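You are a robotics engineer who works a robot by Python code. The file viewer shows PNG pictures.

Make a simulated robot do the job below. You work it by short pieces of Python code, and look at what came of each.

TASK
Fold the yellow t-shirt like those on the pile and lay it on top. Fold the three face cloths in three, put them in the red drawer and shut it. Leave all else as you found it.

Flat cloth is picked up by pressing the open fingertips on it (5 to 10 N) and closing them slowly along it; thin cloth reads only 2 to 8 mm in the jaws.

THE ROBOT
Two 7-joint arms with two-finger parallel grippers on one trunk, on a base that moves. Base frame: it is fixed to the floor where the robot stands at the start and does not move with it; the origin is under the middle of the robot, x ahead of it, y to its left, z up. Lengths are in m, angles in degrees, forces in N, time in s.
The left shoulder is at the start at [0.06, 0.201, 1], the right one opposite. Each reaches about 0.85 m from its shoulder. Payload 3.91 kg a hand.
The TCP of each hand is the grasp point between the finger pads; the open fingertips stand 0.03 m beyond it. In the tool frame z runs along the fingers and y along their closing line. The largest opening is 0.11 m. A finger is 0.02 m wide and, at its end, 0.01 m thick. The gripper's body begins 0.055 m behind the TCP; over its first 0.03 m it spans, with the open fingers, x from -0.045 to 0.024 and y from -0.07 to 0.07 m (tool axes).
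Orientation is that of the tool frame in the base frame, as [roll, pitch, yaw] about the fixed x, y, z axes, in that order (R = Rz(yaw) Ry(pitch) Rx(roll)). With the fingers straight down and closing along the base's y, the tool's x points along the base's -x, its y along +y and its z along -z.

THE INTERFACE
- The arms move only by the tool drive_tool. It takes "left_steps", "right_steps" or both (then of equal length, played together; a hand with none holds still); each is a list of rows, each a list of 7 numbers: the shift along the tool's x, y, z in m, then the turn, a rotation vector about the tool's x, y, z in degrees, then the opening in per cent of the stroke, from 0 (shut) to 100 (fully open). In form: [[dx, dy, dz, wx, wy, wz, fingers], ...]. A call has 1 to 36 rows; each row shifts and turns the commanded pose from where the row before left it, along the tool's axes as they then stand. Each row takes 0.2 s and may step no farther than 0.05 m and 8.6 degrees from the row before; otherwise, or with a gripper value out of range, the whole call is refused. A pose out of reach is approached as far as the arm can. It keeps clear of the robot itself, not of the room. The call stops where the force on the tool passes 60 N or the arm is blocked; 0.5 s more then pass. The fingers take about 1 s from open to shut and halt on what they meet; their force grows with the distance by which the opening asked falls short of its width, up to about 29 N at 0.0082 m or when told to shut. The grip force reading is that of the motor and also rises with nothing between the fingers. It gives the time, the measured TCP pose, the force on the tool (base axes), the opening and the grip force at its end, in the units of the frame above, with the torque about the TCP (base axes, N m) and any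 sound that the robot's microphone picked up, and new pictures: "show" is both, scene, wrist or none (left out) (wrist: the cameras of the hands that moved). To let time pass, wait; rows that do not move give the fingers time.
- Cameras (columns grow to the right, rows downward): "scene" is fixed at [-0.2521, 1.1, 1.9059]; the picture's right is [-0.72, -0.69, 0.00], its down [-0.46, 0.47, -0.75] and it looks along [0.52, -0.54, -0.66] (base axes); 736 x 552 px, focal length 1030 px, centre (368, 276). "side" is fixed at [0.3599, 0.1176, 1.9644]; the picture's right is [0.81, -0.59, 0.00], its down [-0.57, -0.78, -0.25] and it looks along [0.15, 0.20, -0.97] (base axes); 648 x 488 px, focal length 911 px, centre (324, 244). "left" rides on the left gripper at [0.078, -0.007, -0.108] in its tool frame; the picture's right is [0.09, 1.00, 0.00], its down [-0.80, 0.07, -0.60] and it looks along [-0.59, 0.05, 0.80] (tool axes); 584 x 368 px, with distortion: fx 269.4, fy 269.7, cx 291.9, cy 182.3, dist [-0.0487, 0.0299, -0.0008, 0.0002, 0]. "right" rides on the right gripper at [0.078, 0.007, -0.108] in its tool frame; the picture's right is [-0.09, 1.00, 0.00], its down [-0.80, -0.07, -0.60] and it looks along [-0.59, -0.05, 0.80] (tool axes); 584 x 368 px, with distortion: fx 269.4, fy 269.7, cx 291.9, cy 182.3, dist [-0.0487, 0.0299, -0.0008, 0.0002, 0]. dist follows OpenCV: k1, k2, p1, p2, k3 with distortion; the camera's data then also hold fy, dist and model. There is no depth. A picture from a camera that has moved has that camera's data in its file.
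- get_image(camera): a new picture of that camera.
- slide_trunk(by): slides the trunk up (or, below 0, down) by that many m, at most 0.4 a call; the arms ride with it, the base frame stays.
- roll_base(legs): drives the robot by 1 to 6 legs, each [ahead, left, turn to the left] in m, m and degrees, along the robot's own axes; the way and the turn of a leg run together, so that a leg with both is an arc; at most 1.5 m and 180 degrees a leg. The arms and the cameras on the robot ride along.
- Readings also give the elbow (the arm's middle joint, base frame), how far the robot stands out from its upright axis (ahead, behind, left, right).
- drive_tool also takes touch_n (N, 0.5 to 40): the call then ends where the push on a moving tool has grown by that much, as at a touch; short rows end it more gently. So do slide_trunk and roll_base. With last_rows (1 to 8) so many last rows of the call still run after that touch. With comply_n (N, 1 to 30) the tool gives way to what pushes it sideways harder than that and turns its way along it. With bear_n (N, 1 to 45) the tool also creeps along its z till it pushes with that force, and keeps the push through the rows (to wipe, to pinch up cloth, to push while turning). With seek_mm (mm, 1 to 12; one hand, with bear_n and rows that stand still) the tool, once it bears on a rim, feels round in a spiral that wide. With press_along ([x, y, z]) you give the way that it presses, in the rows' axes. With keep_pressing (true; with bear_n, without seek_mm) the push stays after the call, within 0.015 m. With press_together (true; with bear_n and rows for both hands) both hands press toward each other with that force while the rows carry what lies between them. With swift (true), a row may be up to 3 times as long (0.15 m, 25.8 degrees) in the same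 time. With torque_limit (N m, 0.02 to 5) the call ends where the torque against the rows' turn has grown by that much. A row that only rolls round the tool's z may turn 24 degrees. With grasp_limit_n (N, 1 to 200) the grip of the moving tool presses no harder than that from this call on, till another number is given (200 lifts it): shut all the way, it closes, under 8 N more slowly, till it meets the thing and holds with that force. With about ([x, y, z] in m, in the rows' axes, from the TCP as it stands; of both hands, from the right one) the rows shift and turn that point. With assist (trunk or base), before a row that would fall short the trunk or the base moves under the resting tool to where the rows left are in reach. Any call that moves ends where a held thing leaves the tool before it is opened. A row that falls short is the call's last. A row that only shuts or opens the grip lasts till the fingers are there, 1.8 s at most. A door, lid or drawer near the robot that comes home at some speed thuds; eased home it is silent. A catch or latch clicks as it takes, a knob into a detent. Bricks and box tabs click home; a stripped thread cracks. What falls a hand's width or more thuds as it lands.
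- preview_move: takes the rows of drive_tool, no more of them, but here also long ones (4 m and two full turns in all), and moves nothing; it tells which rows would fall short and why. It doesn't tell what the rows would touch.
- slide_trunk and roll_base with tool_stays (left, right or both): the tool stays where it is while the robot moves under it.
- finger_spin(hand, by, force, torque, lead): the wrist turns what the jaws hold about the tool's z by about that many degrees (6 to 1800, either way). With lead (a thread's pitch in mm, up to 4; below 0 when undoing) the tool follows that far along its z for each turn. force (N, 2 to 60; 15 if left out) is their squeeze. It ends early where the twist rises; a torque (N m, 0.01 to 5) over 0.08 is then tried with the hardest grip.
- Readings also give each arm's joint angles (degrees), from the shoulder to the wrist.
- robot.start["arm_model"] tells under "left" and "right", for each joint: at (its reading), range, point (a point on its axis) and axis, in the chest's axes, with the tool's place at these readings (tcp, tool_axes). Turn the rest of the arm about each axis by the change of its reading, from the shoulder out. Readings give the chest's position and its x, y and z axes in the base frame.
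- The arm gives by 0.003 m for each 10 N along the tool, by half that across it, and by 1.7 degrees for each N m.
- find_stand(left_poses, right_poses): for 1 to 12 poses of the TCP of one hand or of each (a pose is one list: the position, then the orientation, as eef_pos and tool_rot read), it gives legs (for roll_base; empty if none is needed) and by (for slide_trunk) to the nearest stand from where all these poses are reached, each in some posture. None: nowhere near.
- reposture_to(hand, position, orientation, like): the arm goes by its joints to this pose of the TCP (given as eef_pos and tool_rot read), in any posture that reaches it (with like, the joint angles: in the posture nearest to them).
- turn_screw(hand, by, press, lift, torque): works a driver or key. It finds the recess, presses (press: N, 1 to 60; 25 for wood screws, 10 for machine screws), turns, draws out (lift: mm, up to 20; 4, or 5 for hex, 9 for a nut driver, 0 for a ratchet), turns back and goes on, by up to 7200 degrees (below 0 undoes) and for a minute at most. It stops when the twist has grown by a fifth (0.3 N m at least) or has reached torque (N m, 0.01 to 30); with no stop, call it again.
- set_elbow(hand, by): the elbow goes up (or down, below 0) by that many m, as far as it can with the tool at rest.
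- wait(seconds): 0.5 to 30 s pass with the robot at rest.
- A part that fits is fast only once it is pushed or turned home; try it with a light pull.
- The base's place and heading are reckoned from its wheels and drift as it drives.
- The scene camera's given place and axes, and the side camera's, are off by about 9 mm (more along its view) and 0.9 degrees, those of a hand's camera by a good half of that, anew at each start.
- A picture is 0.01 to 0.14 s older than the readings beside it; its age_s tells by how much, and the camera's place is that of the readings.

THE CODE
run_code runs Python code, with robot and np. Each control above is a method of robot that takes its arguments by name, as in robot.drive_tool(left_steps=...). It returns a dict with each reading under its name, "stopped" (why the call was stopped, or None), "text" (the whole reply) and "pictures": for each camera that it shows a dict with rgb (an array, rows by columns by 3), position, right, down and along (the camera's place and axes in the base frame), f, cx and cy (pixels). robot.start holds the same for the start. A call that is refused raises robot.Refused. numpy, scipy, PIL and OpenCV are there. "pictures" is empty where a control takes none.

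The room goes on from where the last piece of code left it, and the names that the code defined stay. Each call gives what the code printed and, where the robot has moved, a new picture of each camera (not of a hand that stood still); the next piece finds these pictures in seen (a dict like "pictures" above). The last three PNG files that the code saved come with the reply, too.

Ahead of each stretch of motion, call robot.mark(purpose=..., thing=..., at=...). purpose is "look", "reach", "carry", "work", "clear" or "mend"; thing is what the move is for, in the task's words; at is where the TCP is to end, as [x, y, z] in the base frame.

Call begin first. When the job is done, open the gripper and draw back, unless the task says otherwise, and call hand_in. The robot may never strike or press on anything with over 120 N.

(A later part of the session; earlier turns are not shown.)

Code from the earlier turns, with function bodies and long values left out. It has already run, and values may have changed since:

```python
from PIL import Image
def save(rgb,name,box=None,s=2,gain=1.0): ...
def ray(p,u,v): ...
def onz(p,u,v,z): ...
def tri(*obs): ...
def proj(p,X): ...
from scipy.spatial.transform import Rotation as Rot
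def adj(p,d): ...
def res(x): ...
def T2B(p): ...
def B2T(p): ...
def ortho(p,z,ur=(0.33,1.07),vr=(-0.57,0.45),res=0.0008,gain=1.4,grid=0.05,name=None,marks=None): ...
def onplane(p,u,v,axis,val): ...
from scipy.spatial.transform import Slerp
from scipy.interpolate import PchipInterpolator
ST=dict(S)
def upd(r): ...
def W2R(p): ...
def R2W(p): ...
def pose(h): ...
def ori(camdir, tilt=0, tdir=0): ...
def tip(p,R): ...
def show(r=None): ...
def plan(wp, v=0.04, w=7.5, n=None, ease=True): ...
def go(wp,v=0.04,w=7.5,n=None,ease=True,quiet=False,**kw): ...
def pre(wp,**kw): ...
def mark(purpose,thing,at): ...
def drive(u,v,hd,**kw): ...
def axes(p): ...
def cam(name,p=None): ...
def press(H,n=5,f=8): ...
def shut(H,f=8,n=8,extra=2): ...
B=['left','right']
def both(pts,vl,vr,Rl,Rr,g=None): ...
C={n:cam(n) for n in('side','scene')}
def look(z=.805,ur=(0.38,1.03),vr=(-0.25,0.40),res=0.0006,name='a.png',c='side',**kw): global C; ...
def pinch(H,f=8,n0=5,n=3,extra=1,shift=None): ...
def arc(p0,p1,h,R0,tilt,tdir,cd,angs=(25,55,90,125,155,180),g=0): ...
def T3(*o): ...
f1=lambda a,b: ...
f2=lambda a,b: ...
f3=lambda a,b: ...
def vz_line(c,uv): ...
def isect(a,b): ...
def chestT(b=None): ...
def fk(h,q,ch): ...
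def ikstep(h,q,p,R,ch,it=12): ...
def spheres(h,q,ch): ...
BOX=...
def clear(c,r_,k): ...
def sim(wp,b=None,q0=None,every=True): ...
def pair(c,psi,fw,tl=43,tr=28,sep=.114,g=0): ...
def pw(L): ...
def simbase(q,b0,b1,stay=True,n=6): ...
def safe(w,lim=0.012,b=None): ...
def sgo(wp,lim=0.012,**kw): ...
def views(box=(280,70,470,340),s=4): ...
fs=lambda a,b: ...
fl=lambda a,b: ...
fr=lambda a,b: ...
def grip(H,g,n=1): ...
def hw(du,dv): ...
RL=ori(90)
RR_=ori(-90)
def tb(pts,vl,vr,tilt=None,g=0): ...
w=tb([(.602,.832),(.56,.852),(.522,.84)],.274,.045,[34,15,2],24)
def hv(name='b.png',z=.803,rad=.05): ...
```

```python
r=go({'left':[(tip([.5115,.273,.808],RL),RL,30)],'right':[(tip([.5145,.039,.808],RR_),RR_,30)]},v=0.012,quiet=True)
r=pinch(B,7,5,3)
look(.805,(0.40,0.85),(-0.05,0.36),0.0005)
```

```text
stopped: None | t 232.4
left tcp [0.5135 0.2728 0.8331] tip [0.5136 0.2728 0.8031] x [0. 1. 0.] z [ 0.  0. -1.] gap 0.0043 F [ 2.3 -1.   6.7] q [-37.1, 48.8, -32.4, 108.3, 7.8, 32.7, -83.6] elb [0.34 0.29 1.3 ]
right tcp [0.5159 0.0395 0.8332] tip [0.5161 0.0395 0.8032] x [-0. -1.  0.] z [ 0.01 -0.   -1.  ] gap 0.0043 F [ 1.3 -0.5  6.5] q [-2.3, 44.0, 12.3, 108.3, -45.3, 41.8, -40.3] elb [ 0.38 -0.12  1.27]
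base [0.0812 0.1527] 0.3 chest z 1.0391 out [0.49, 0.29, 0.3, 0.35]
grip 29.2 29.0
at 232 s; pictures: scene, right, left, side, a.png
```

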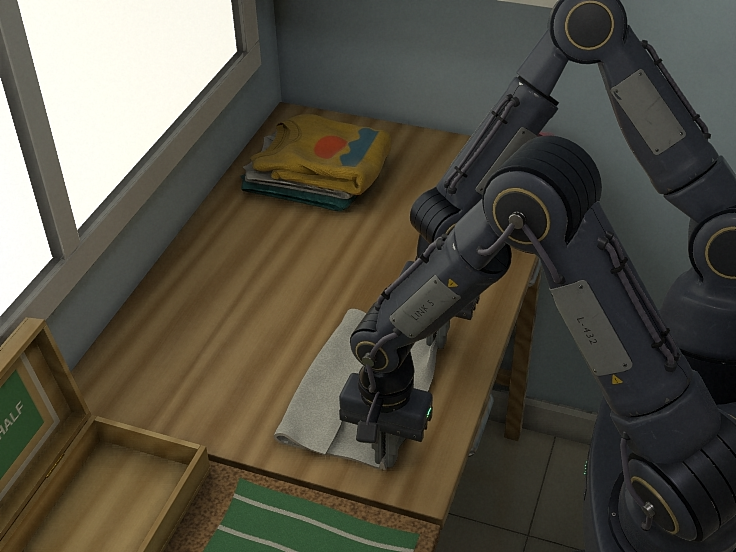

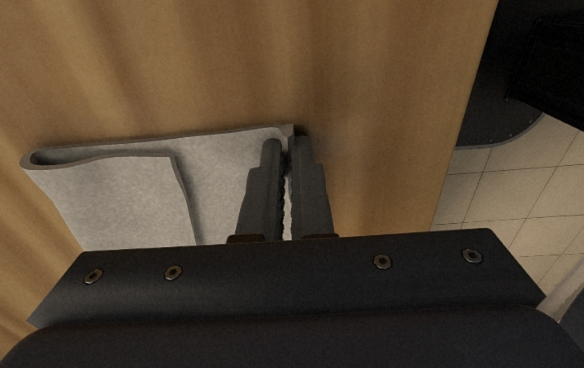

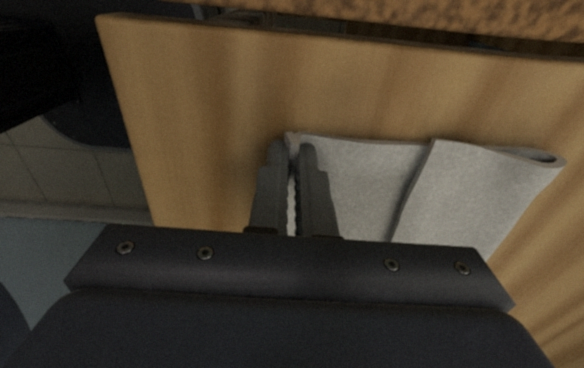

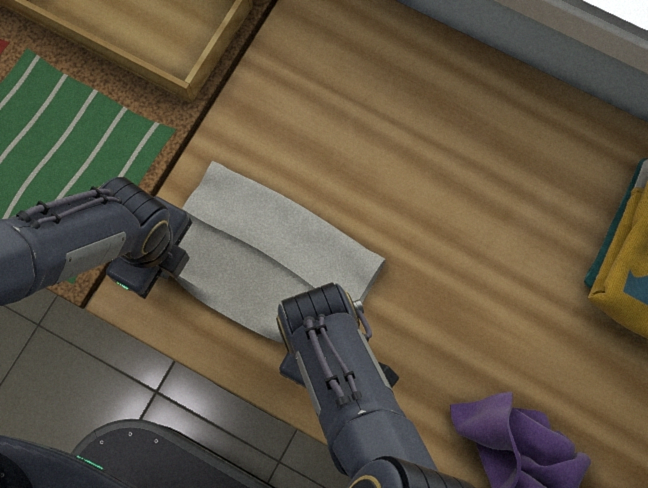

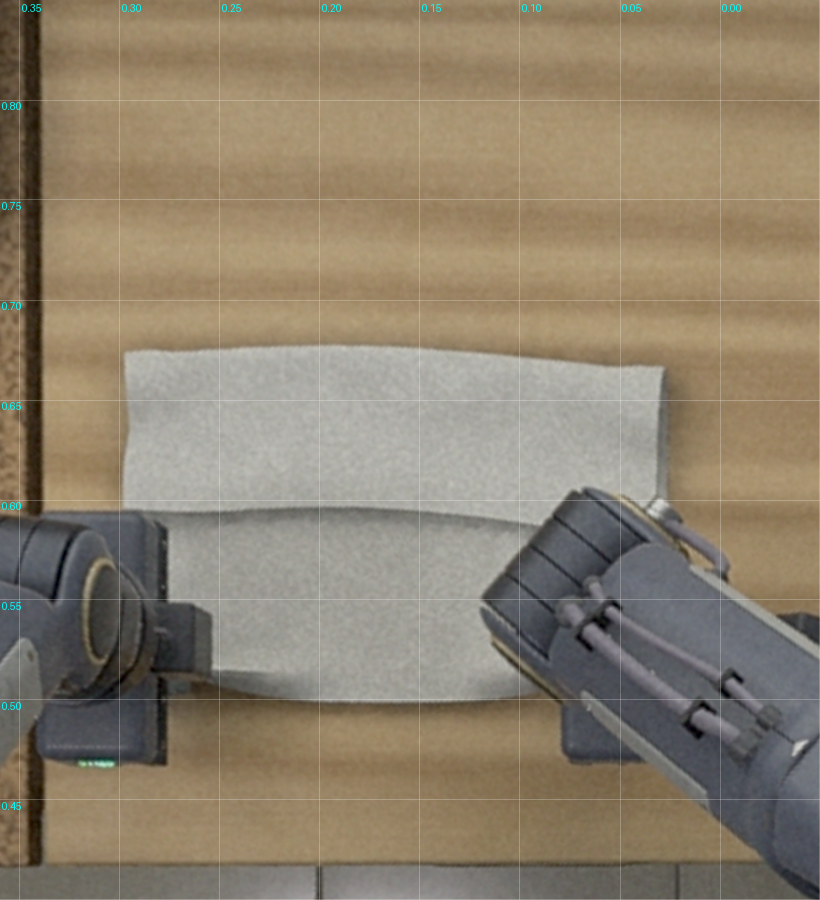

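```python
import inspect
print(pose('left'), pose('right'))
look(.805,(0.40,0.85),(-0.05,0.36),0.0005)
```

```text
(array([0.5135, 0.2728, 0.8331]), Rotation.from_matrix(array([[ 0.    ,  1.    ,  0.0017],
                            [ 1.    , -0.    ,  0.0017],
                            [ 0.0017,  0.0017, -1.    ]]))) (array([0.5159, 0.0395, 0.8332]), Rotation.from_matrix(array([[-0.0017, -1.    ,  0.0052],
                            [-1.    ,  0.0017, -0.    ],
                            [ 0.    , -0.0052, -1.    ]])))
at 232 s; pictures: a.png
```

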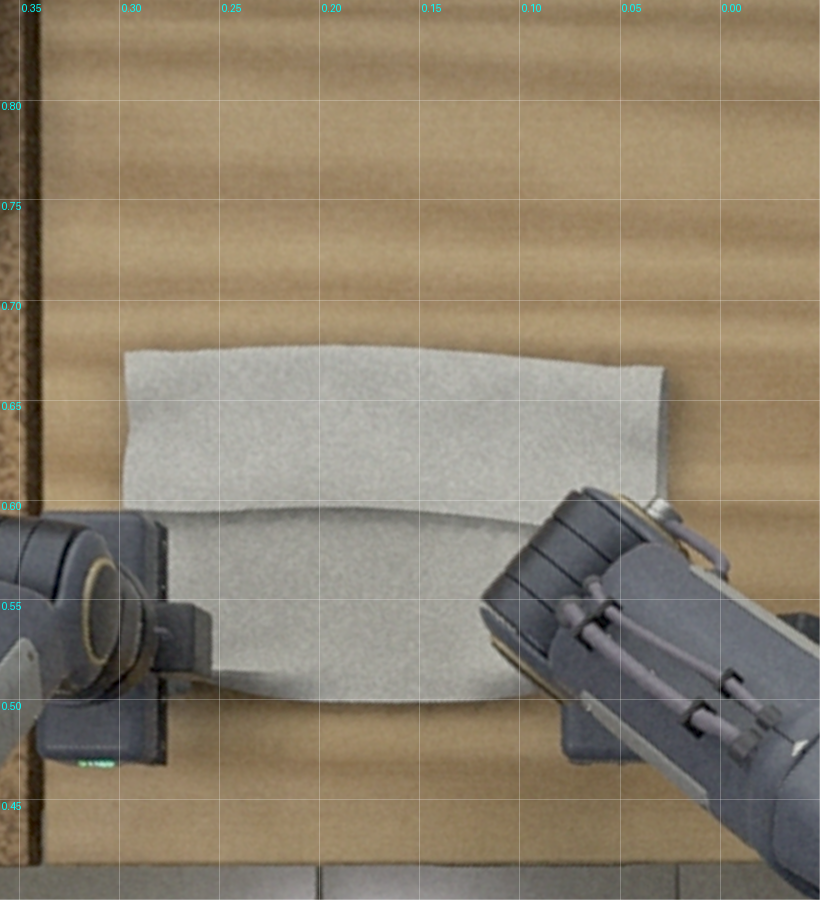

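```python
mark('work','white face cloth',[.632,.157,.85])
wp=tb([(.535,.835),(.575,.858),(.612,.848),(.634,.822)],.275,.039,[-4,-10,-18,-25])
sgo(wp,v=0.012,w=6)
look(.808,(0.40,0.85),(-0.05,0.36),0.0005)
C['left']=cam('left');C['right']=cam('right')
save(C['left']['rgb'],'b.png',(0,0,584,300),2,1.6);save(C['right']['rgb'],'c.png',(0,0,584,300),2,1.6)
```

```text
model clearance >0.07
stopped: None | t 236.1
left tcp [0.645  0.2754 0.8456] tip [0.6323 0.2755 0.8184] x [0.01 1.   0.  ] z [-0.42  0.   -0.91] gap 0.0042 F [-1.1 -0.5 -0.4] q [-17.6, 72.8, -26.7, 47.7, 8.4, 89.4, -85.3] elb [0.45 0.3  1.17]
right tcp [0.6458 0.0386 0.8459] tip [0.6331 0.0384 0.8187] x [-0.   -1.    0.01] z [-0.42 -0.01 -0.91] gap 0.0042 F [-0.2  0.4 -0.1] q [-0.8, 71.2, 16.8, 47.9, -29.2, 92.6, -67.8] elb [ 0.46 -0.08  1.14]
base [0.0812 0.1527] 0.3 chest z 1.0391 out [0.71, 0.29, 0.29, 0.31]
at 236 s; pictures: scene, right, left, side, a.png, b.png, c.png
```

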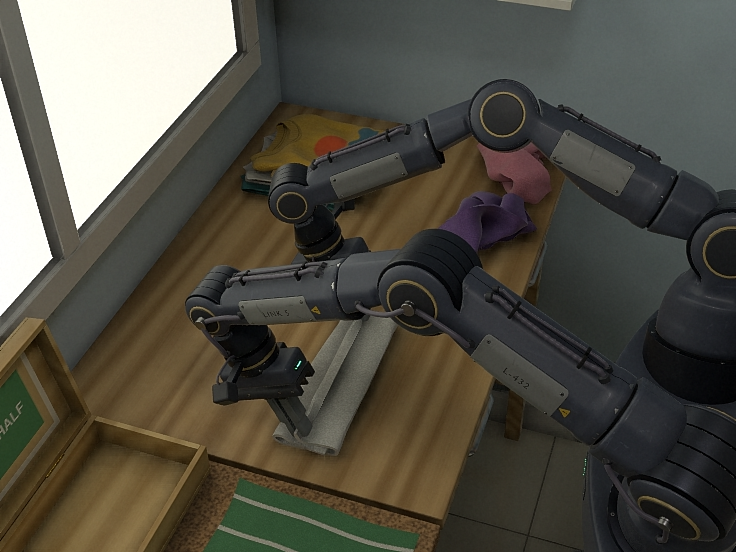

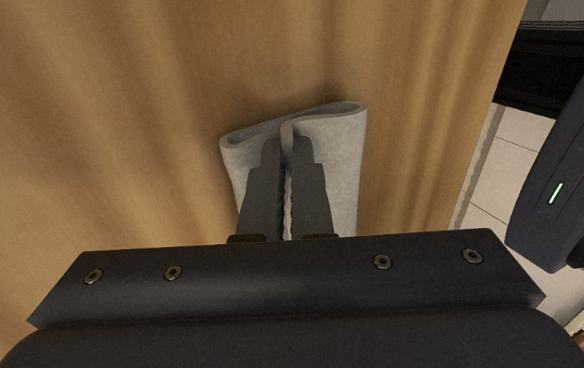

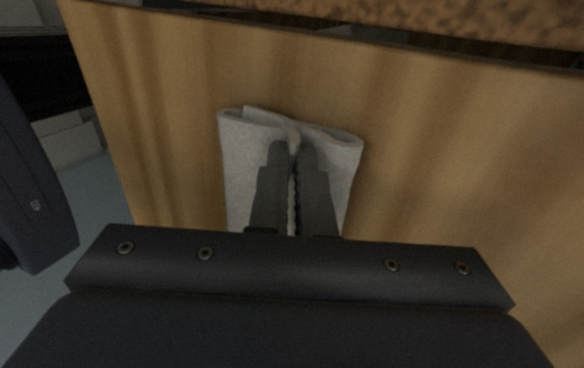

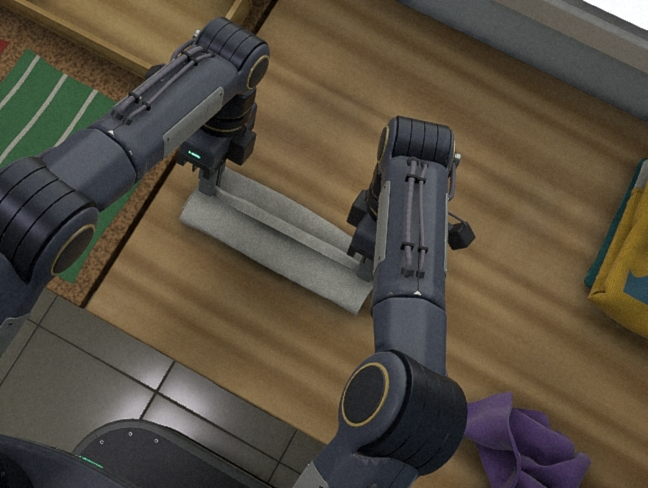

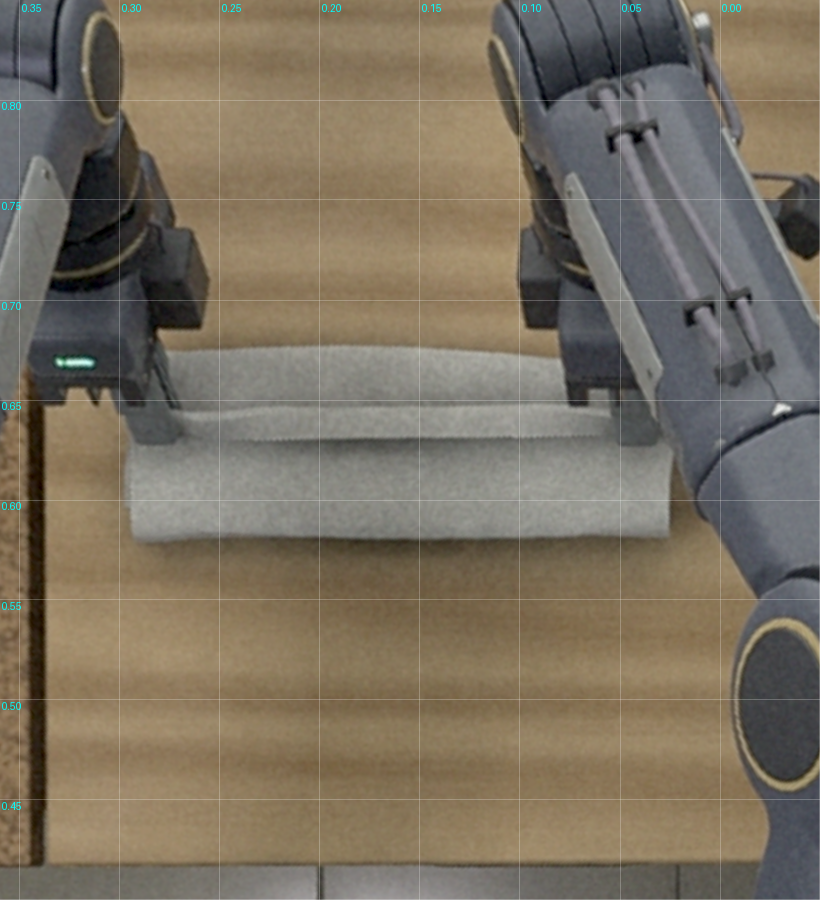

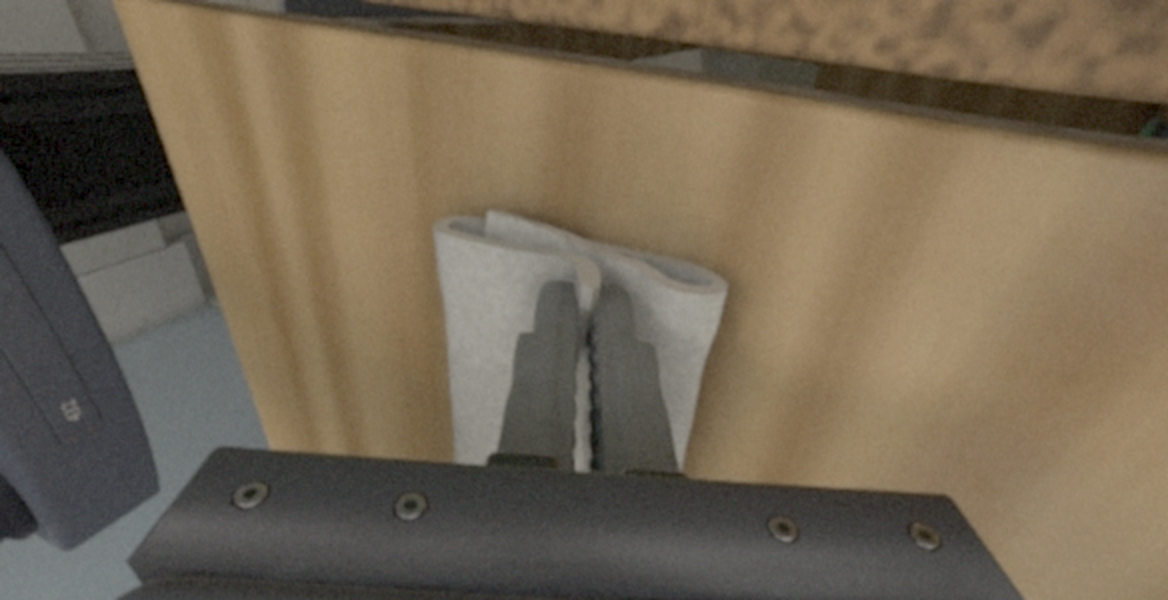

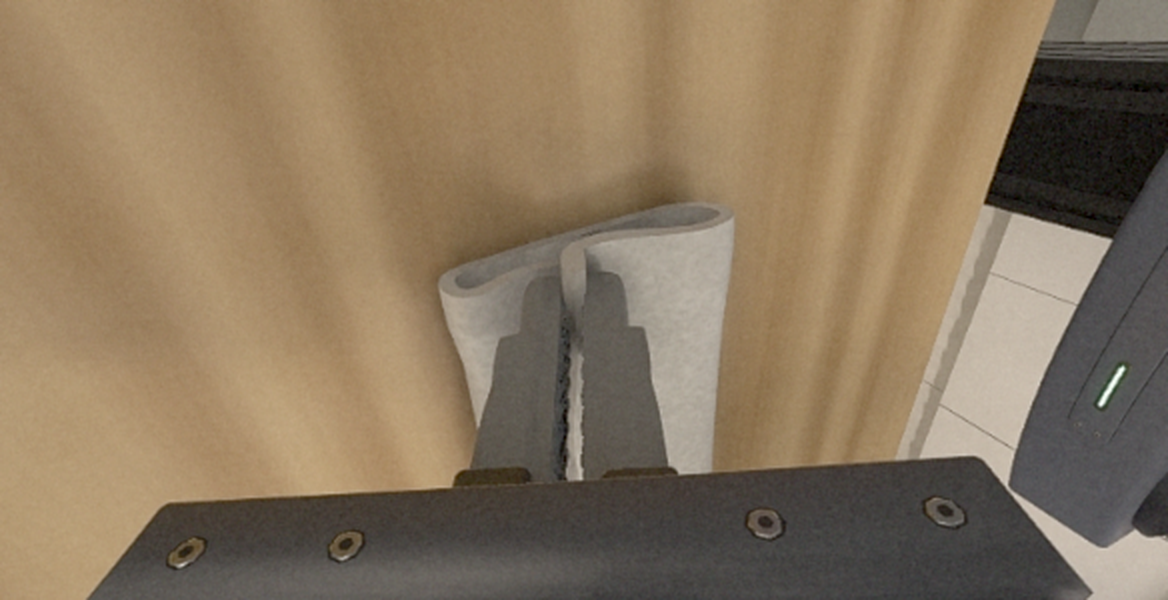

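```python
print(BOX)
C['scene']=cam('scene');save(C['scene']['rgb'],'a.png',(440,180,600,480),4,2.0)
```

```text
{'shelf': ([0.425, -0.6, 1.187], [1.0, -0.311, 1.24]), 'wall': ([-1, -0.9, 0], [1.2, -0.515, 2]), 'win': ([0.98, -0.4, 0.95], [1.2, 1, 2]), 'table': ([0.418, -0.6, 0.77], [1.01, 1.2, 0.8])}
at 236 s; pictures: a.png
```

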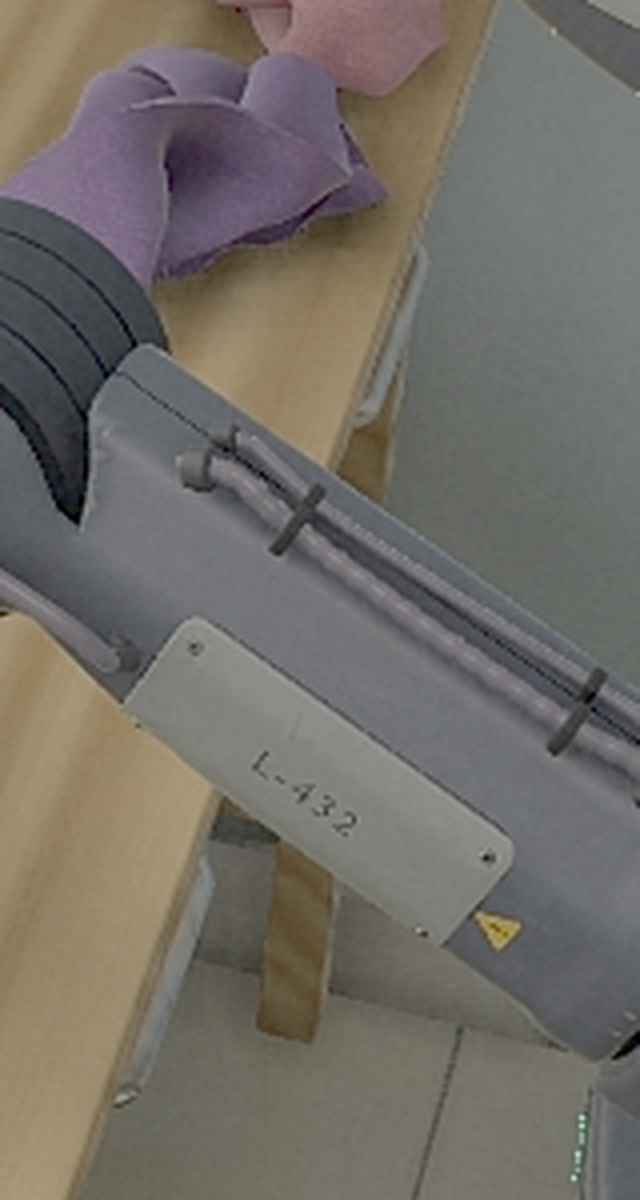

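```python
print(robot.start['arm_model']['right'].keys() if isinstance(robot.start['arm_model']['right'],dict) else '')
am=robot.start['arm_model']['right']
print([j['range'] for j in am['joints']] if 'joints' in am else am)
for tl in (55,70,85):
    RH=ori(-90,tl,0)
    R1=ori(-90,25,180)
    w={'right':[(tip([.68,.039,.88],ori(-90,15,180)),ori(-90,15,180),20),(tip([.52,-.08,.93],ori(-90,5,0)),ori(-90,5,0),30),(tip([.35,-.25,.82],ori(-90,tl-15,0)),ori(-90,tl-15,0),40),(tip([.41,-.27,.725],RH),RH,40),(tip([.28,-.27,.725],RH),RH,40),(tip([.15,-.27,.725],RH),RH,40)]}
    print(tl);sim(w)
```

```text
dict_keys(['at', 'range', 'point', 'axis', 'slides', 'tcp', 'tool_axes'])
{'at': [-48.83, 26.6, 4.33, 101.89, -14.9, 68.54, 60.53], 'range': [[-129.0, 129.0], [-84.0, 118.0], [-147.0, 147.0], [2.0, 152.0], [-164.0, 164.0], [-115.0, 115.0], [-172.0, 172.0]], 'point': [[0.0589, -0.1471, -0.151], [0.0587, -0.2024, 0.0001], [0.0885, -0.2015, 0.097], [0.1579, -0.1994, 0.3232], [0.2037, -0.1184, 0.2869], [0.301, 0.0536, 0.2097], [0.3011, 0.0537, 0.1397]], 'axis': [[0.0012, 0.3439, -0.939], [-0.7531, 0.6182, 0.2254], [0.2935, 0.009, 0.9559], [-0.7954, 0.5571, 0.2389], [0.4586, 0.8108, -0.3639], [-0.8706, 0.4921, -0.0006], [0.0016, 0.0016, -1.0]], 'slides': [False, False, False, False, False, False, False], 'tcp': [0.3013, 0.0539, 0.0047], 'tool_axes': [[-1.0, 0.0002, -0.0016], [0.0002, 1.0, 0.0016], [0.0016, 0.0016, -1.0]]}
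55
0 err 0.000 {} ('r', [-4, 67, 17, 42, -31, 93, -69], [0.45, -0.07, 1.17])
1 err 0.000 {} ('r', [14, 20, 19, 109, -34, 54, -66], [0.25, -0.18, 1.33])
2 err 0.000 {} ('r', [87, 17, 14, 142, -76, -31, -90], [0.15, -0.25, 1.31])
3 err 0.000 {'table': (0.046, 'r', 22)} ('r', [86, 50, 12, 126, -65, -47, -114], [0.16, -0.36, 1.15])
4 err 0.000 {'table': (0.062, 'r', 22)} ('r', [103, 49, 1, 127, -91, -57, -109], [0.09, -0.36, 1.16])
5 err 0.000 {} ('r', [116, 52, -10, 117, -112, -69, -104], [0.03, -0.34, 1.15])
70
0 err 0.000 {} ('r', [-4, 67, 17, 42, -31, 93, -69], [0.45, -0.07, 1.17])
1 err 0.000 {} ('r', [14, 20, 19, 109, -34, 54, -66], [0.25, -0.18, 1.33])
2 err 0.001 {'shelf': (0.068, 'r', 8)} ('r', [47, 38, -45, 140, -76, -80, -95], [0.29, -0.28, 1.24])
3 err 0.000 {'shelf': (0.047, 'r', 8), 'table': (0.066, 'r', 22)} ('r', [57, 65, -27, 120, -63, -94, -102], [0.31, -0.33, 1.08])
4 err 0.000 {} ('r', [72, 71, -38, 118, -81, -107, -109], [0.24, -0.37, 1.04])
5 err 0.000 {} ('r', [89, 77, -47, 107, -95, -117, -114], [0.15, -0.38, 1.0])
85
0 err 0.000 {} ('r', [-4, 67, 17, 42, -31, 93, -69], [0.45, -0.07, 1.17])
1 err 0.000 {} ('r', [14, 20, 19, 109, -34, 54, -66], [0.25, -0.18, 1.33])
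2 err 0.000 {} ('r', [79, 43, -16, 136, -84, -82, -108], [0.19, -0.34, 1.19])
3 err 0.000 {} ('r', [80, 71, -5, 111, -79, -90, -110], [0.2, -0.38, 1.04])
4 err 0.000 {} ('r', [93, 72, -16, 108, -96, -101, -112], [0.13, -0.38, 1.02])
5 err 0.000 {} ('r', [106, 76, -25, 96, -109, -111, -110], [0.05, -0.37, 1.01])
at 236 s; pictures: none, as the robot has not moved
```

```python
RH=ori(-90,58,0)
def P(p,R,g): return (tip(p,R),R,g)
a=tb([(.657,.828),(.677,.848),(.68,.885)],.275,.039,[-25,-22,-16],17)
w={'left':a['left']+[P([.665,.275,.905],ori(90,10,180),30),P([.645,.275,.905],ori(90,3,180),45),P([.635,.275,.90],RL,55)],
   'right':a['right']+[P([.51,-.05,.94],ori(-90,8,0),25),P([.375,-.20,.89],ori(-90,38,0),35),P([.345,-.275,.775],RH,40)]}
sim(w);pre(w,v=.04,w=7)
```

```text
0 err 0.000 {} ('l', [-15, 77, -26, 35, 9, 97, -85], [0.46, 0.3, 1.14]) ('r', [-2, 76, 17, 36, -29, 99, -71], [0.47, -0.06, 1.12])
1 err 0.000 {} ('l', [-14, 78, -27, 29, 9, 99, -84], [0.46, 0.31, 1.13]) ('r', [-4, 76, 16, 30, -30, 101, -73], [0.47, -0.05, 1.12])
2 err 0.000 {} ('l', [-18, 70, -28, 39, 8, 92, -85], [0.44, 0.3, 1.18]) ('r', [-4, 68, 17, 40, -31, 95, -70], [0.46, -0.07, 1.17])
3 err 0.000 {} ('l', [-24, 60, -29, 54, 6, 81, -85], [0.41, 0.3, 1.24]) ('r', [9, 17, 19, 113, -35, 51, -60], [0.24, -0.17, 1.34])
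4 err 0.000 {} ('l', [-29, 53, -31, 70, 5, 67, -84], [0.38, 0.31, 1.28]) ('r', [-24, -20, -71, 148, -18, 0, -131], [0.04, -0.2, 1.32])
5 err 0.000 {} ('l', [-31, 50, -31, 77, 4, 61, -83], [0.36, 0.31, 1.29]) ('r', [-35, -75, -112, 131, -51, 4, -157], [-0.12, -0.25, 1.06])
20 rows
every row is in reach
at 236 s; pictures: scene, side
```

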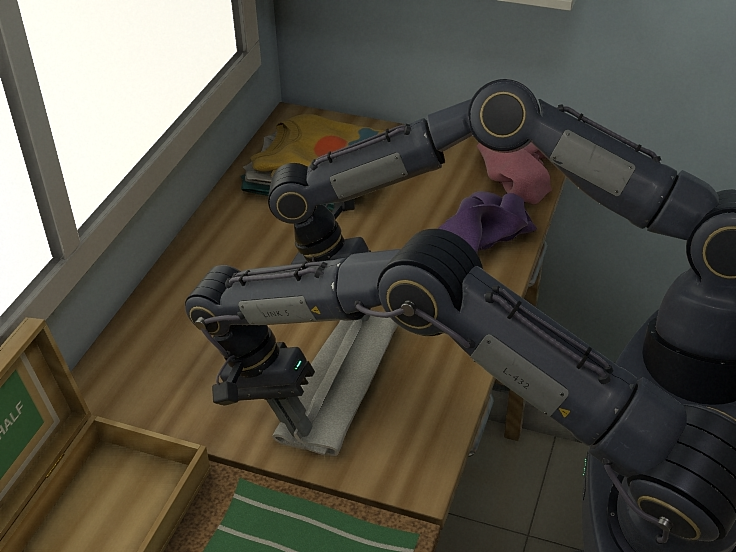

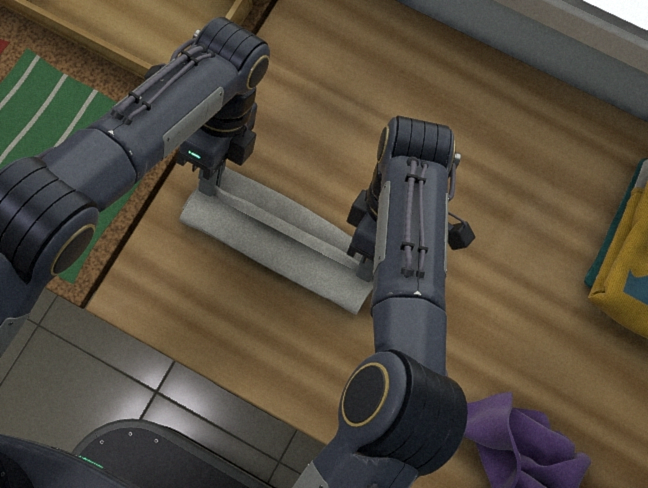

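```python
for mid in ([([.53,-.10,.93],0),([.385,-.27,.875],15),([.35,-.30,.79],45)],
            [([.53,-.10,.93],0),([.375,-.28,.86],20),([.35,-.30,.77],55)],
            [([.53,-.10,.92],0),([.39,-.24,.87],5),([.345,-.29,.80],25),([.35,-.30,.765],55)]):
    w={'right':a['right']+[P(p,ori(-90,t,0),35) for p,t in mid]+[P([.41,-.29,.725],ori(-90,55,0),35),P([.28,-.29,.725],ori(-90,55,0),35),P([.15,-.29,.725],ori(-90,55,0),35)]}
    print();sim(w)
```

```text
0 err 0.000 {} ('r', [-2, 76, 17, 36, -29, 99, -71], [0.47, -0.06, 1.12])
1 err 0.000 {} ('r', [-4, 76, 16, 30, -30, 101, -73], [0.47, -0.05, 1.12])
2 err 0.000 {} ('r', [-4, 68, 17, 40, -31, 95, -70], [0.46, -0.07, 1.17])
3 err 0.000 {} ('r', [16, 23, 18, 102, -32, 61, -71], [0.27, -0.19, 1.32])
4 err 0.000 {'shelf': (0.066, 'r', 17)} ('r', [54, 4, 8, 126, -7, 25, -133], [0.16, -0.18, 1.35])
5 err 0.000 {} ('r', [114, 33, 38, 131, 93, 24, -271], [0.07, -0.3, 1.25])
6 err 0.000 {'table': (0.046, 'r', 22)} ('r', [104, 55, 33, 123, 111, 31, -298], [0.08, -0.37, 1.13])
7 err 0.000 {'table': (0.062, 'r', 22)} ('r', [122, 52, 24, 124, 78, 40, -282], [0.01, -0.33, 1.16])
8 err 0.000 {} ('r', [132, 51, 11, 114, 56, 57, -273], [-0.03, -0.3, 1.17])

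0 err 0.000 {} ('r', [-2, 76, 17, 36, -29, 99, -71], [0.47, -0.06, 1.12])
1 err 0.000 {} ('r', [-4, 76, 16, 30, -30, 101, -73], [0.47, -0.05, 1.12])
2 err 0.000 {} ('r', [-4, 68, 17, 40, -31, 95, -70], [0.46, -0.07, 1.17])
3 err 0.000 {} ('r', [16, 23, 18, 102, -32, 61, -71], [0.27, -0.19, 1.32])
4 err 0.000 {} ('r', [65, 5, 12, 129, 12, 19, -157], [0.16, -0.19, 1.35])
5 err 0.000 {} ('r', [119, 46, 38, 128, 89, 30, -280], [0.03, -0.33, 1.19])
6 err 0.000 {'table': (0.046, 'r', 22)} ('r', [107, 57, 36, 123, 112, 28, -301], [0.06, -0.36, 1.12])
7 err 0.000 {'table': (0.062, 'r', 22)} ('r', [125, 53, 28, 124, 75, 37, -280], [-0.01, -0.32, 1.15])
8 err 0.000 {} ('r', [135, 52, 14, 114, 54, 55, -271], [-0.04, -0.3, 1.17])

0 err 0.000 {} ('r', [-2, 76, 17, 36, -29, 99, -71], [0.47, -0.06, 1.12])
1 err 0.000 {} ('r', [-4, 76, 16, 30, -30, 101, -73], [0.47, -0.05, 1.12])
2 err 0.000 {} ('r', [-4, 68, 17, 40, -31, 95, -70], [0.46, -0.07, 1.17])
3 err 0.000 {} ('r', [16, 24, 18, 103, -32, 59, -71], [0.28, -0.19, 1.32])
4 err 0.000 {'shelf': (0.068, 'r', 17)} ('r', [44, 7, 9, 124, -26, 35, -106], [0.18, -0.19, 1.34])
5 err 0.000 {} ('r', [105, 21, 44, 132, 14, 4, -175], [0.11, -0.27, 1.29])
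6 err 0.000 {} ('r', [139, 69, 65, 127, -6, 3, -197], [-0.09, -0.28, 1.08])
7 err 0.000 {'table': (0.046, 'r', 22)} ('r', [125, 75, 60, 123, -5, -7, -197], [-0.04, -0.33, 1.03])
8 err 0.000 {'table': (0.062, 'r', 22)} ('r', [151, 77, 61, 124, -12, 14, -205], [-0.14, -0.22, 1.06])
9 err 0.000 {} ('r', [170, 78, 62, 114, -14, 39, -213], [-0.18, -0.13, 1.09])
at 236 s; pictures: none, as the robot has not moved
```

```python
import time
RNG=np.array(robot.start['arm_model']['right']['range'])
def ev(h,L,b=None,q0=None,ns=5):
    ch=chestT(b);q=np.array(q0 if q0 is not None else ST[h+'_joint angles'],float);cur=fk(h,q,ch)[:2]
    trav=0;mc=9;mm=999;err=0;Q=[]
    for wpt in L:
        p1,R1=wpt[:2];sl=Slerp([0,1],Rot.concatenate([cur[1],R1]))
        for s in np.linspace(0,1,ns+1)[1:]:
            q2,e=ikstep(h,q.copy(),cur[0]+(np.array(p1)-cur[0])*s,sl(s),ch);err=max(err,e);trav+=np.linalg.norm(q2-q);q=q2
            c,r_=spheres(h,q,ch);mc=min(mc,clear(c,r_,'shelf')[0],clear(c,r_,'wall')[0])
            mm=min(mm,(q-RNG[:,0]).min(),(RNG[:,1]-q).min())
        cur=(np.array(p1),R1);Q.append(q.round(0))
    return trav,mc,mm,err,Q
w0={'right':a['right']}
q3=ev('right',a['right'])[4][-1]
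rs=np.random.RandomState(0);res=[];t0=time.time()
while time.time()-t0<40:
    tl=rs.uniform(55,85);vh=rs.uniform(-.30,-.265);yaw=rs.uniform(-15,15)
    RHx=Rot.from_euler('z',0,degrees=True)*ori(-90,tl,0)
    L=[P([rs.uniform(.48,.6),rs.uniform(-.15,-.03),rs.uniform(.90,.95)],ori(-90,rs.uniform(0,50),rs.uniform(-30,30)),30),
       P([rs.uniform(.35,.40),rs.uniform(-.27,-.15),rs.uniform(.83,.88)],ori(-90,rs.uniform(30,tl),rs.uniform(-20,20)),30),
       P([.41-.06*np.sin(np.radians(tl)),vh,.725+.06*np.cos(np.radians(tl))],RHx,35),P([.41,vh,.725],RHx,35),P([.16,vh,.725],RHx,35)]
    r=ev('right',L,q0=q3);res.append((r[0]+2000*max(0,.05-r[1])+10*max(0,12-r[2])+1e4*r[3],r,L,tl))
res.sort(key=lambda x:x[0]);print(len(res))
for s,r,L,tl in res[:4]:
    print(round(s),'tl',round(tl),'trav',round(r[0]),'clr',round(r[1],3),'marg',round(r[2]))
    for (p,R,g),q in zip(L,r[4]):print('   ',(p+.03*R.apply([0,0,1])).round(3),R.apply([0,0,1]).round(2),q)
```

```text
1167
359 tl 67 trav 353 clr 0.075 marg 12
    [ 0.547 -0.137  0.912] [ 0.28 -0.05 -0.96] [ 19.  18.  14. 113. -43.  37. -67.]
    [ 0.362 -0.27   0.833] [ 0.78  0.03 -0.63] [ 63.  23. -21. 137. -83. -56. -85.]
    [ 0.355 -0.3    0.748] [ 0.92 -0.   -0.39] [  77.   53.  -16.  121.  -80.  -80. -102.]
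    [ 0.41  -0.3    0.725] [ 0.92 -0.   -0.39] [  72.   57.  -11.  117.  -72.  -75. -102.]
    [ 0.16  -0.3    0.725] [ 0.92 -0.   -0.39] [ 100.   64.  -29.  106. -103.  -97. -105.]
366 tl 63 trav 351 clr 0.083 marg 11
    [ 0.53  -0.079  0.901] [ 0.68  0.28 -0.67] [ 37.  16.  17. 135. -49. -16. -68.]
    [ 0.381 -0.268  0.849] [ 0.88  0.11 -0.47] [ 78.  27.  -5. 133. -90. -62. -82.]
    [ 0.357 -0.297  0.753] [ 0.89  0.   -0.46] [  84.   48.   -6.  124.  -82.  -67. -102.]
    [ 0.41  -0.297  0.725] [ 0.89  0.   -0.46] [  78.   53.   -1.  119.  -72.  -63. -104.]
    [ 0.16  -0.297  0.725] [ 0.89  0.   -0.46] [ 106.   58.  -20.  109. -107.  -85. -103.]
368 tl 63 trav 366 clr 0.073 marg 13
    [ 0.596 -0.066  0.921] [ 0.21  0.01 -0.98] [ 10.  28.  17. 100. -39.  48. -63.]
    [ 0.386 -0.256  0.833] [ 0.61 -0.03 -0.79] [ 37.  15. -29. 139. -72. -32. -80.]
    [ 0.356 -0.277  0.752] [ 0.89  0.   -0.45] [  66.   54.  -26.  126.  -74.  -84. -103.]
    [ 0.41  -0.277  0.725] [ 0.89  0.   -0.45] [  61.   57.  -21.  122.  -65.  -79. -102.]
    [ 0.16  -0.277  0.725] [ 0.89  0.   -0.45] [  92.   67.  -40.  112.  -98. -102. -110.]
370 tl 56 trav 355 clr 0.083 marg 11
    [ 0.544 -0.068  0.914] [ 0.11 -0.01 -0.99] [ 11.  24.  17. 106. -37.  51. -62.]
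    [ 0.398 -0.248  0.875] [ 0.7  -0.02 -0.72] [ 59.   6.  -5. 141. -78. -32. -74.]
    [ 0.36  -0.285  0.758] [ 0.83  0.   -0.56] [  76.   43.  -11.  129.  -76.  -63. -101.]
    [ 0.41  -0.285  0.725] [ 0.83  0.   -0.56] [  70.   50.   -7.  123.  -66.  -60. -104.]
    [ 0.16  -0.285  0.725] [ 0.83  0.   -0.56] [ 100.   55.  -26.  115. -103.  -82. -106.]
at 236 s; pictures: none, as the robot has not moved
```

```python
RH=ori(-90,66,0)
w={'left':a['left']+[P([.665,.275,.905],ori(90,10,180),25),P([.645,.275,.905],ori(90,3,180),40),P([.635,.275,.90],RL,50)],
   'right':a['right']+[P([.545,-.125,.925],ori(-90,17,0),25),P([.365,-.27,.86],ori(-90,51,0),35),P([.345,-.295,.76],RH,40)]}
r=ev('right',w['right'],ns=8);print(r)
if r[2]>6 and r[1]>.04:
    mark('clear','white face cloth',[.68,.157,.91])
    grip(B,17)
    sgo({h:w[h][:3] for h in B},v=.018,w=5,quiet=True)
    mark('reach','red drawer',list(w['right'][-1][0]))
    sgo({h:w[h][3:] for h in B},v=.04,w=7)
    look(.808,(0.38,0.85),(-0.05,0.36),0.0005)
    C['right']=cam('right');save(C['right']['rgb'],'c.png',(0,0,584,300),2,1.6)
```

```text
(np.float64(431.69908708883753), np.float64(0.09426194315591077), np.float64(-22.797782115083635), np.float64(0.00017369555160609283), [array([ -2.,  76.,  17.,  36., -29.,  99., -71.]), array([ -4.,  76.,  16.,  30., -30., 101., -73.]), array([ -4.,  68.,  17.,  40., -31.,  95., -70.]), array([ 20.,  16.,  16., 113., -38.,  38., -71.]), array([ 146.,   51.,   84.,  139.,  -63.,    4., -118.]), array([ 152.,  102.,   78.,  123.,  -65.,   26., -157.])])
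at 236 s; pictures: none, as the robot has not moved
```

```python
def traj(h,L,v=.04,w=7,start=None):
    # dense poses along the same smooth path that plan() makes
    p,R=start or pose(h);F=[(p,R)]+[(np.array(x[0]),x[1]) for x in L]
    t=np.r_[0,np.cumsum([max(np.linalg.norm(F[i+1][0]-F[i][0])/v,np.degrees((F[i][1].inv()*F[i+1][1]).magnitude())/w,.3) for i in range(len(L))])]
    s=np.linspace(0,t[-1],int(t[-1]*1.5)+2)[1:]
    Pp=PchipInterpolator(t,np.array([f[0] for f in F]))(s) if len(L)>1 else F[0][0]+np.outer(s/t[-1],F[1][0]-F[0][0])
    RR=Slerp(t,Rot.concatenate([f[1] for f in F]))(s);return [(Pp[i],RR[i]) for i in range(len(s))]
def ev2(h,L,q0,b=None,boxes=('shelf','wall')):
    ch=chestT(b);q=np.array(q0,float);T=traj(h,L,start=fk(h,q,ch)[:2]);trav=0;mc=9;mm=999;err=0;mx=0;hp=9
    for p,R in T:
        q2,e=ikstep(h,q.copy(),p,R,ch);err=max(err,e);d=np.linalg.norm(q2-q);trav+=d;mx=max(mx,d);q=q2
        c,r_=spheres(h,q,ch);mc=min([mc]+[clear(c,r_,k)[0] for k in boxes]);mm=min(mm,(q-RNG[:,0]).min(),(RNG[:,1]-q).min())
        t_=p+.03*R.apply([0,0,1])
        if .42<t_[0]<.61 and -.34<t_[1]<-.11 and t_[2]>.79: hp=min(hp,t_[2])
    return trav,mc,mm,err,mx,hp,q.round(0)
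res=[];t0=time.time();RH=ori(-90,66,0)
while time.time()-t0<45:
    L=[P([rs.uniform(.48,.62),rs.uniform(-.15,-.02),rs.uniform(.88,.95)],ori(-90,rs.uniform(10,60),rs.uniform(-40,40)),30),
       P([rs.uniform(.35,.42),rs.uniform(-.28,-.12),rs.uniform(.84,.90)],ori(-90,rs.uniform(45,75),rs.uniform(-25,25)),30),P([.345,-.295,.76],RH,40)]
    r=ev2('right',L,q3);res.append((r[0]+2000*max(0,.05-r[1])+10*max(0,12-r[2])+1e4*r[3]+3*r[4]+3000*max(0,.885-r[5]),r,L))
res.sort(key=lambda x:x[0]);print(len(res))
for s,r,L in res[:5]:
    rob=[ev2('right',L,q3+rs.normal(0,4,7)*np.array([1,0,1,0,1,0,1]))[6] for _ in range(4)]
    print(round(s),np.round(r[:6],3),r[6],'spread',np.ptp(rob,axis=0))
    for (p,R,g) in L:print('   ',(p+.03*R.apply([0,0,1])).round(3),R.apply([0,0,1]).round(2))
```

```text
1338
335 [278.203   0.08   10.505   0.     13.589   0.887] [  85.   49.   -8.  123.  -84.  -73. -103.] spread [25.  4. 29.  0.  9. 21.  2.]
    [ 0.569 -0.148  0.9  ] [ 0.7   0.15 -0.69]
    [ 0.402 -0.217  0.881] [ 0.93  0.17 -0.32]
    [ 0.345 -0.295  0.76 ] [ 0.91  0.   -0.41]
341 [276.192   0.089  11.705   0.     13.111   0.878] [  80.   50.  -14.  123.  -83.  -77. -102.] spread [16.  2. 18.  0.  6. 13.  1.]
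    [ 0.57  -0.115  0.918] [ 0.76  0.23 -0.61]
    [ 0.405 -0.252  0.868] [ 0.9   0.04 -0.44]
    [ 0.345 -0.295  0.76 ] [ 0.91  0.   -0.41]
352 [300.504   0.077  14.571   0.     16.756   0.892] [ 63.  57. -35. 123. -75. -94. -99.] spread [24. 12. 29.  0. 11. 25.  6.]
    [ 0.572 -0.145  0.895] [ 0.82  0.19 -0.53]
    [ 0.412 -0.263  0.894] [ 0.96  0.04 -0.27]
    [ 0.345 -0.295  0.76 ] [ 0.91  0.   -0.41]
353 [289.59    0.092  10.063   0.     14.179   0.91 ] [  75.   51.  -20.  123.  -81.  -82. -102.] spread [12.  4. 15.  0.  6. 12.  2.]
    [ 0.619 -0.129  0.934] [ 0.38 -0.07 -0.92]
    [ 0.388 -0.264  0.894] [ 0.86 -0.02 -0.51]
    [ 0.345 -0.295  0.76 ] [ 0.91  0.   -0.41]
354 [316.035   0.082  13.563   0.     12.051   0.909] [ 100.   49.    9.  123.  -90.  -61. -104.] spread [13.  2. 15.  0.  5. 10.  1.]
    [ 0.586 -0.137  0.914] [ 0.78  0.22 -0.59]
    [ 0.354 -0.249  0.895] [ 0.88  0.22 -0.42]
    [ 0.345 -0.295  0.76 ] [ 0.91  0.   -0.41]
at 236 s; pictures: none, as the robot has not moved
```

```python
Lr=[P([.605,-.125,.93],ori(-90,29,0),25),P([.388,-.264,.89],ori(-90,62,0),35),P([.345,-.295,.76],RH,40)]
r=ev2('right',Lr,q3);print(r)
if r[2]>6 and r[1]>.04 and r[4]<18:
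    mark('clear','white face cloth',[.68,.157,.91])
    grip(B,17)
    sgo(a,v=.018,w=5,quiet=True)
    r=ev2('right',Lr,ST['right_joint angles']);print(r)
    assert r[2]>5
    mark('reach','red drawer',list(Lr[-1][0]))
    w={'left':[P([.655,.275,.905],ori(90,7,180),30),P([.635,.275,.90],RL,50),P([.635,.275,.90],RL,50)],'right':Lr}
    sgo(w,v=.04,w=7)
    look(.808,(0.38,0.85),(-0.05,0.36),0.0005)
    C['right']=cam('right');save(C['right']['rgb'],'c.png',(0,0,584,300),2,1.6)
```

```text
(np.float64(296.4611518245242), np.float64(0.09326074097163362), np.float64(10.499975518245606), np.float64(0.00019109900201932158), np.float64(14.26872743710432), np.float64(0.906781308028179), array([  70.,   53.,  -26.,  123.,  -79.,  -86., -101.]))
gaps 0.019 0.0192 grip 0.0 0.0 None
model clearance >0.07
(np.float64(293.6706322991777), np.float64(0.09512595697898568), np.float64(10.516380628841688), np.float64(0.0001796978926756877), np.float64(13.96922550879502), np.float64(0.9067271903186411), array([  71.,   52.,  -25.,  123.,  -79.,  -85., -101.]))
model clearance 0.054
stopped: None | t 248.2
left tcp [0.6346 0.2752 0.93  ] tip [0.6346 0.2751 0.9   ] x [-0.  1. -0.] z [-0. -0. -1.] gap 0.0561 F [-0.  -0.3 -0.2] q [-31.3, 50.4, -32.0, 76.8, 5.1, 60.8, -83.8] elb [0.36 0.31 1.29]
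right tcp [ 0.319  -0.2975  0.7716] tip [ 0.3464 -0.2973  0.7594] x [ 0.01 -1.   -0.  ] z [ 0.91  0.01 -0.41] gap 0.0433 F [-0.4  0.2  0. ] q [74.1, 51.3, -21.0, 122.7, -80.8, -82.1, -100.8] elb [ 0.22 -0.35  1.15]
base [0.0812 0.1527] 0.3 chest z 1.0388 out [0.61, 0.29, 0.3, 0.58]
at 248 s; pictures: scene, right, left, side, a.png, c.png
```

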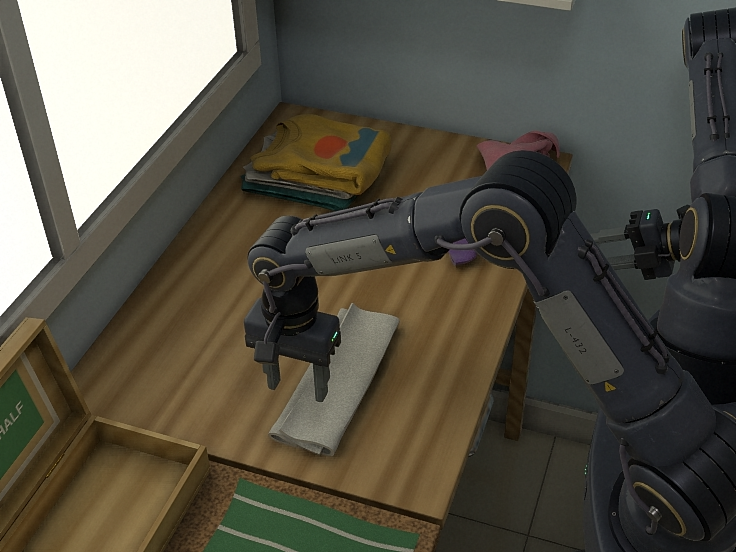

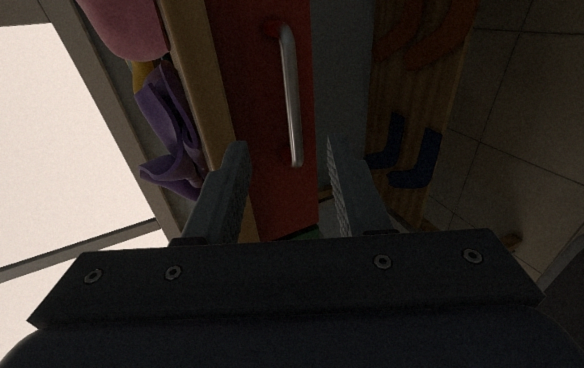

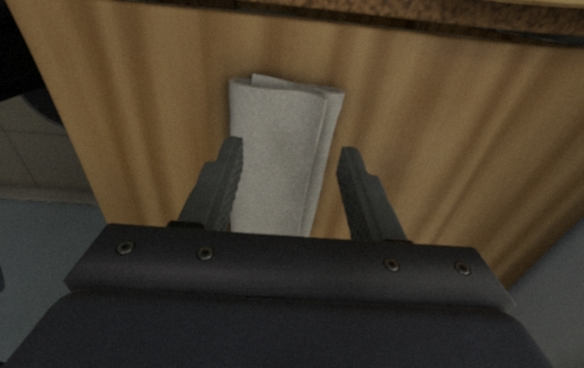

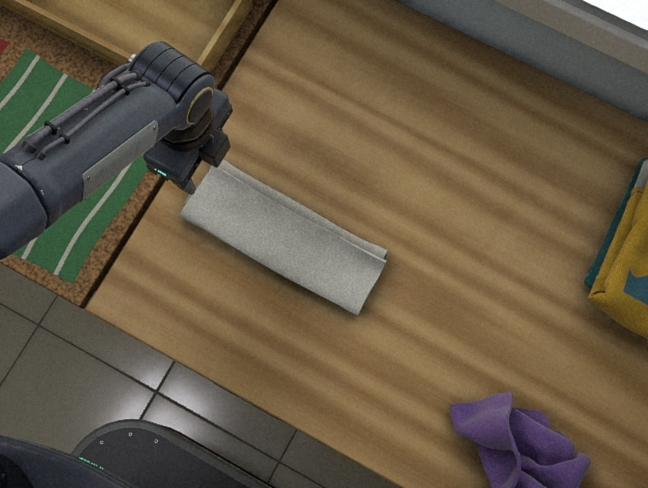

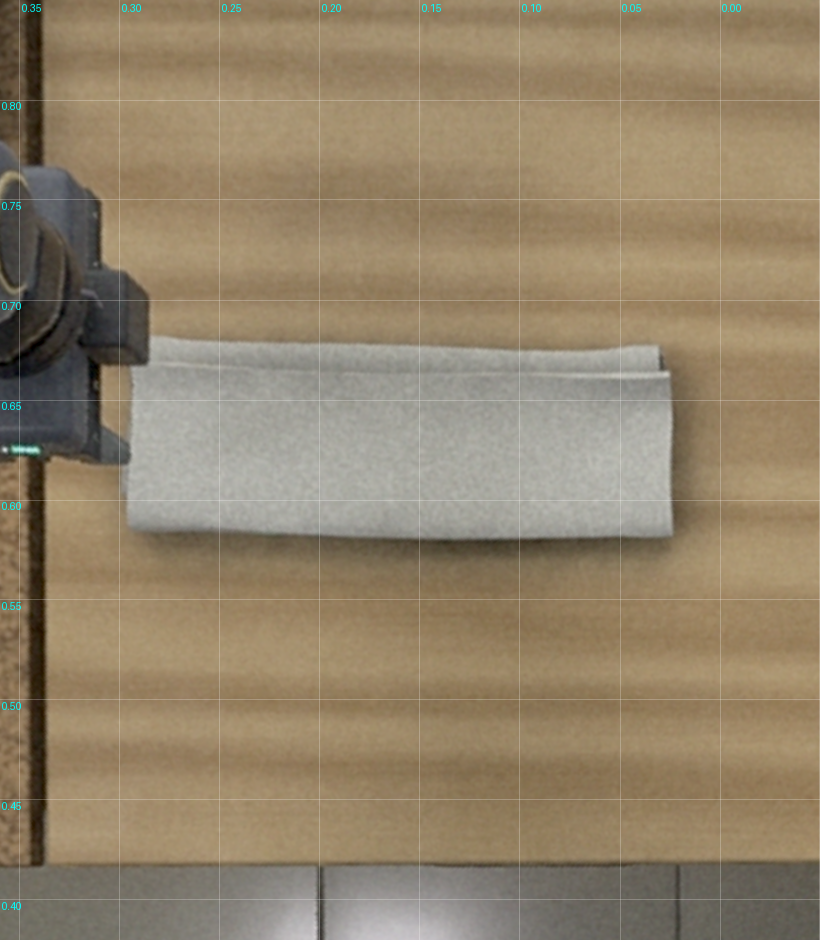

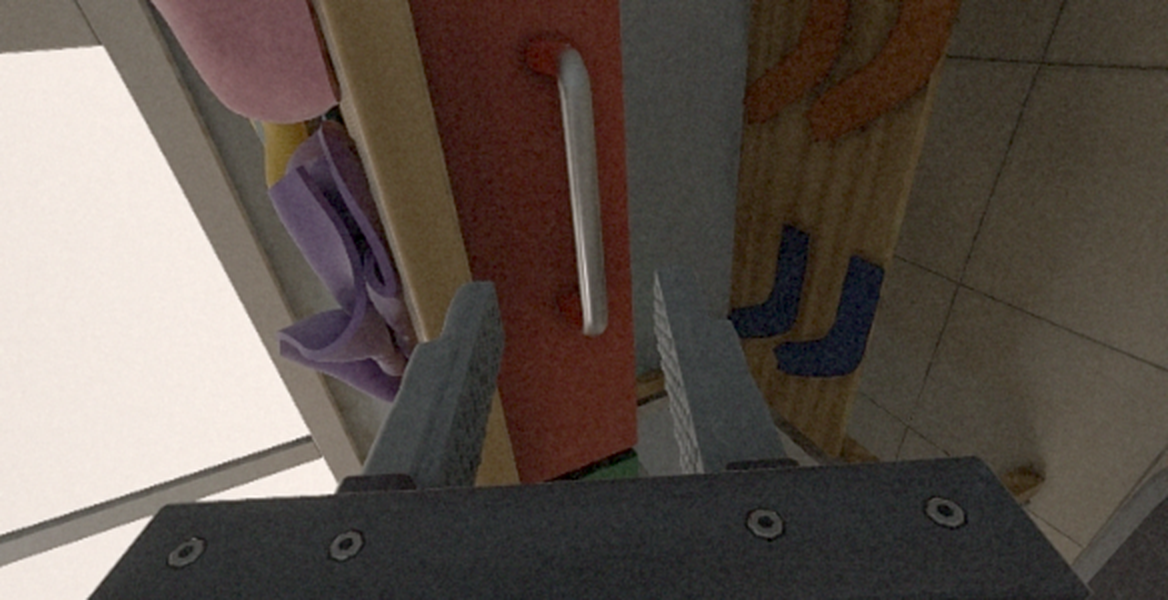

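```python
cs=C['scene'];cr=C['right']
save(cs['rgb'],'a.png',(510,225,570,305),12,2.2)
save(cr['rgb'],'b.png',(220,0,340,200),6,2.6)
print(T3((cs,440+420/4,180+262/4),(cr,288,35)))
print(T3((cs,440+372/4,180+410/4),(cr,297.5,162)))
```

```text
(array([ 0.4255, -0.3428,  0.7206]), [0.0011, 0.0011])
(array([ 0.423 , -0.2332,  0.7237]), [0.0004, 0.0004])
at 248 s; pictures: a.png, b.png
```

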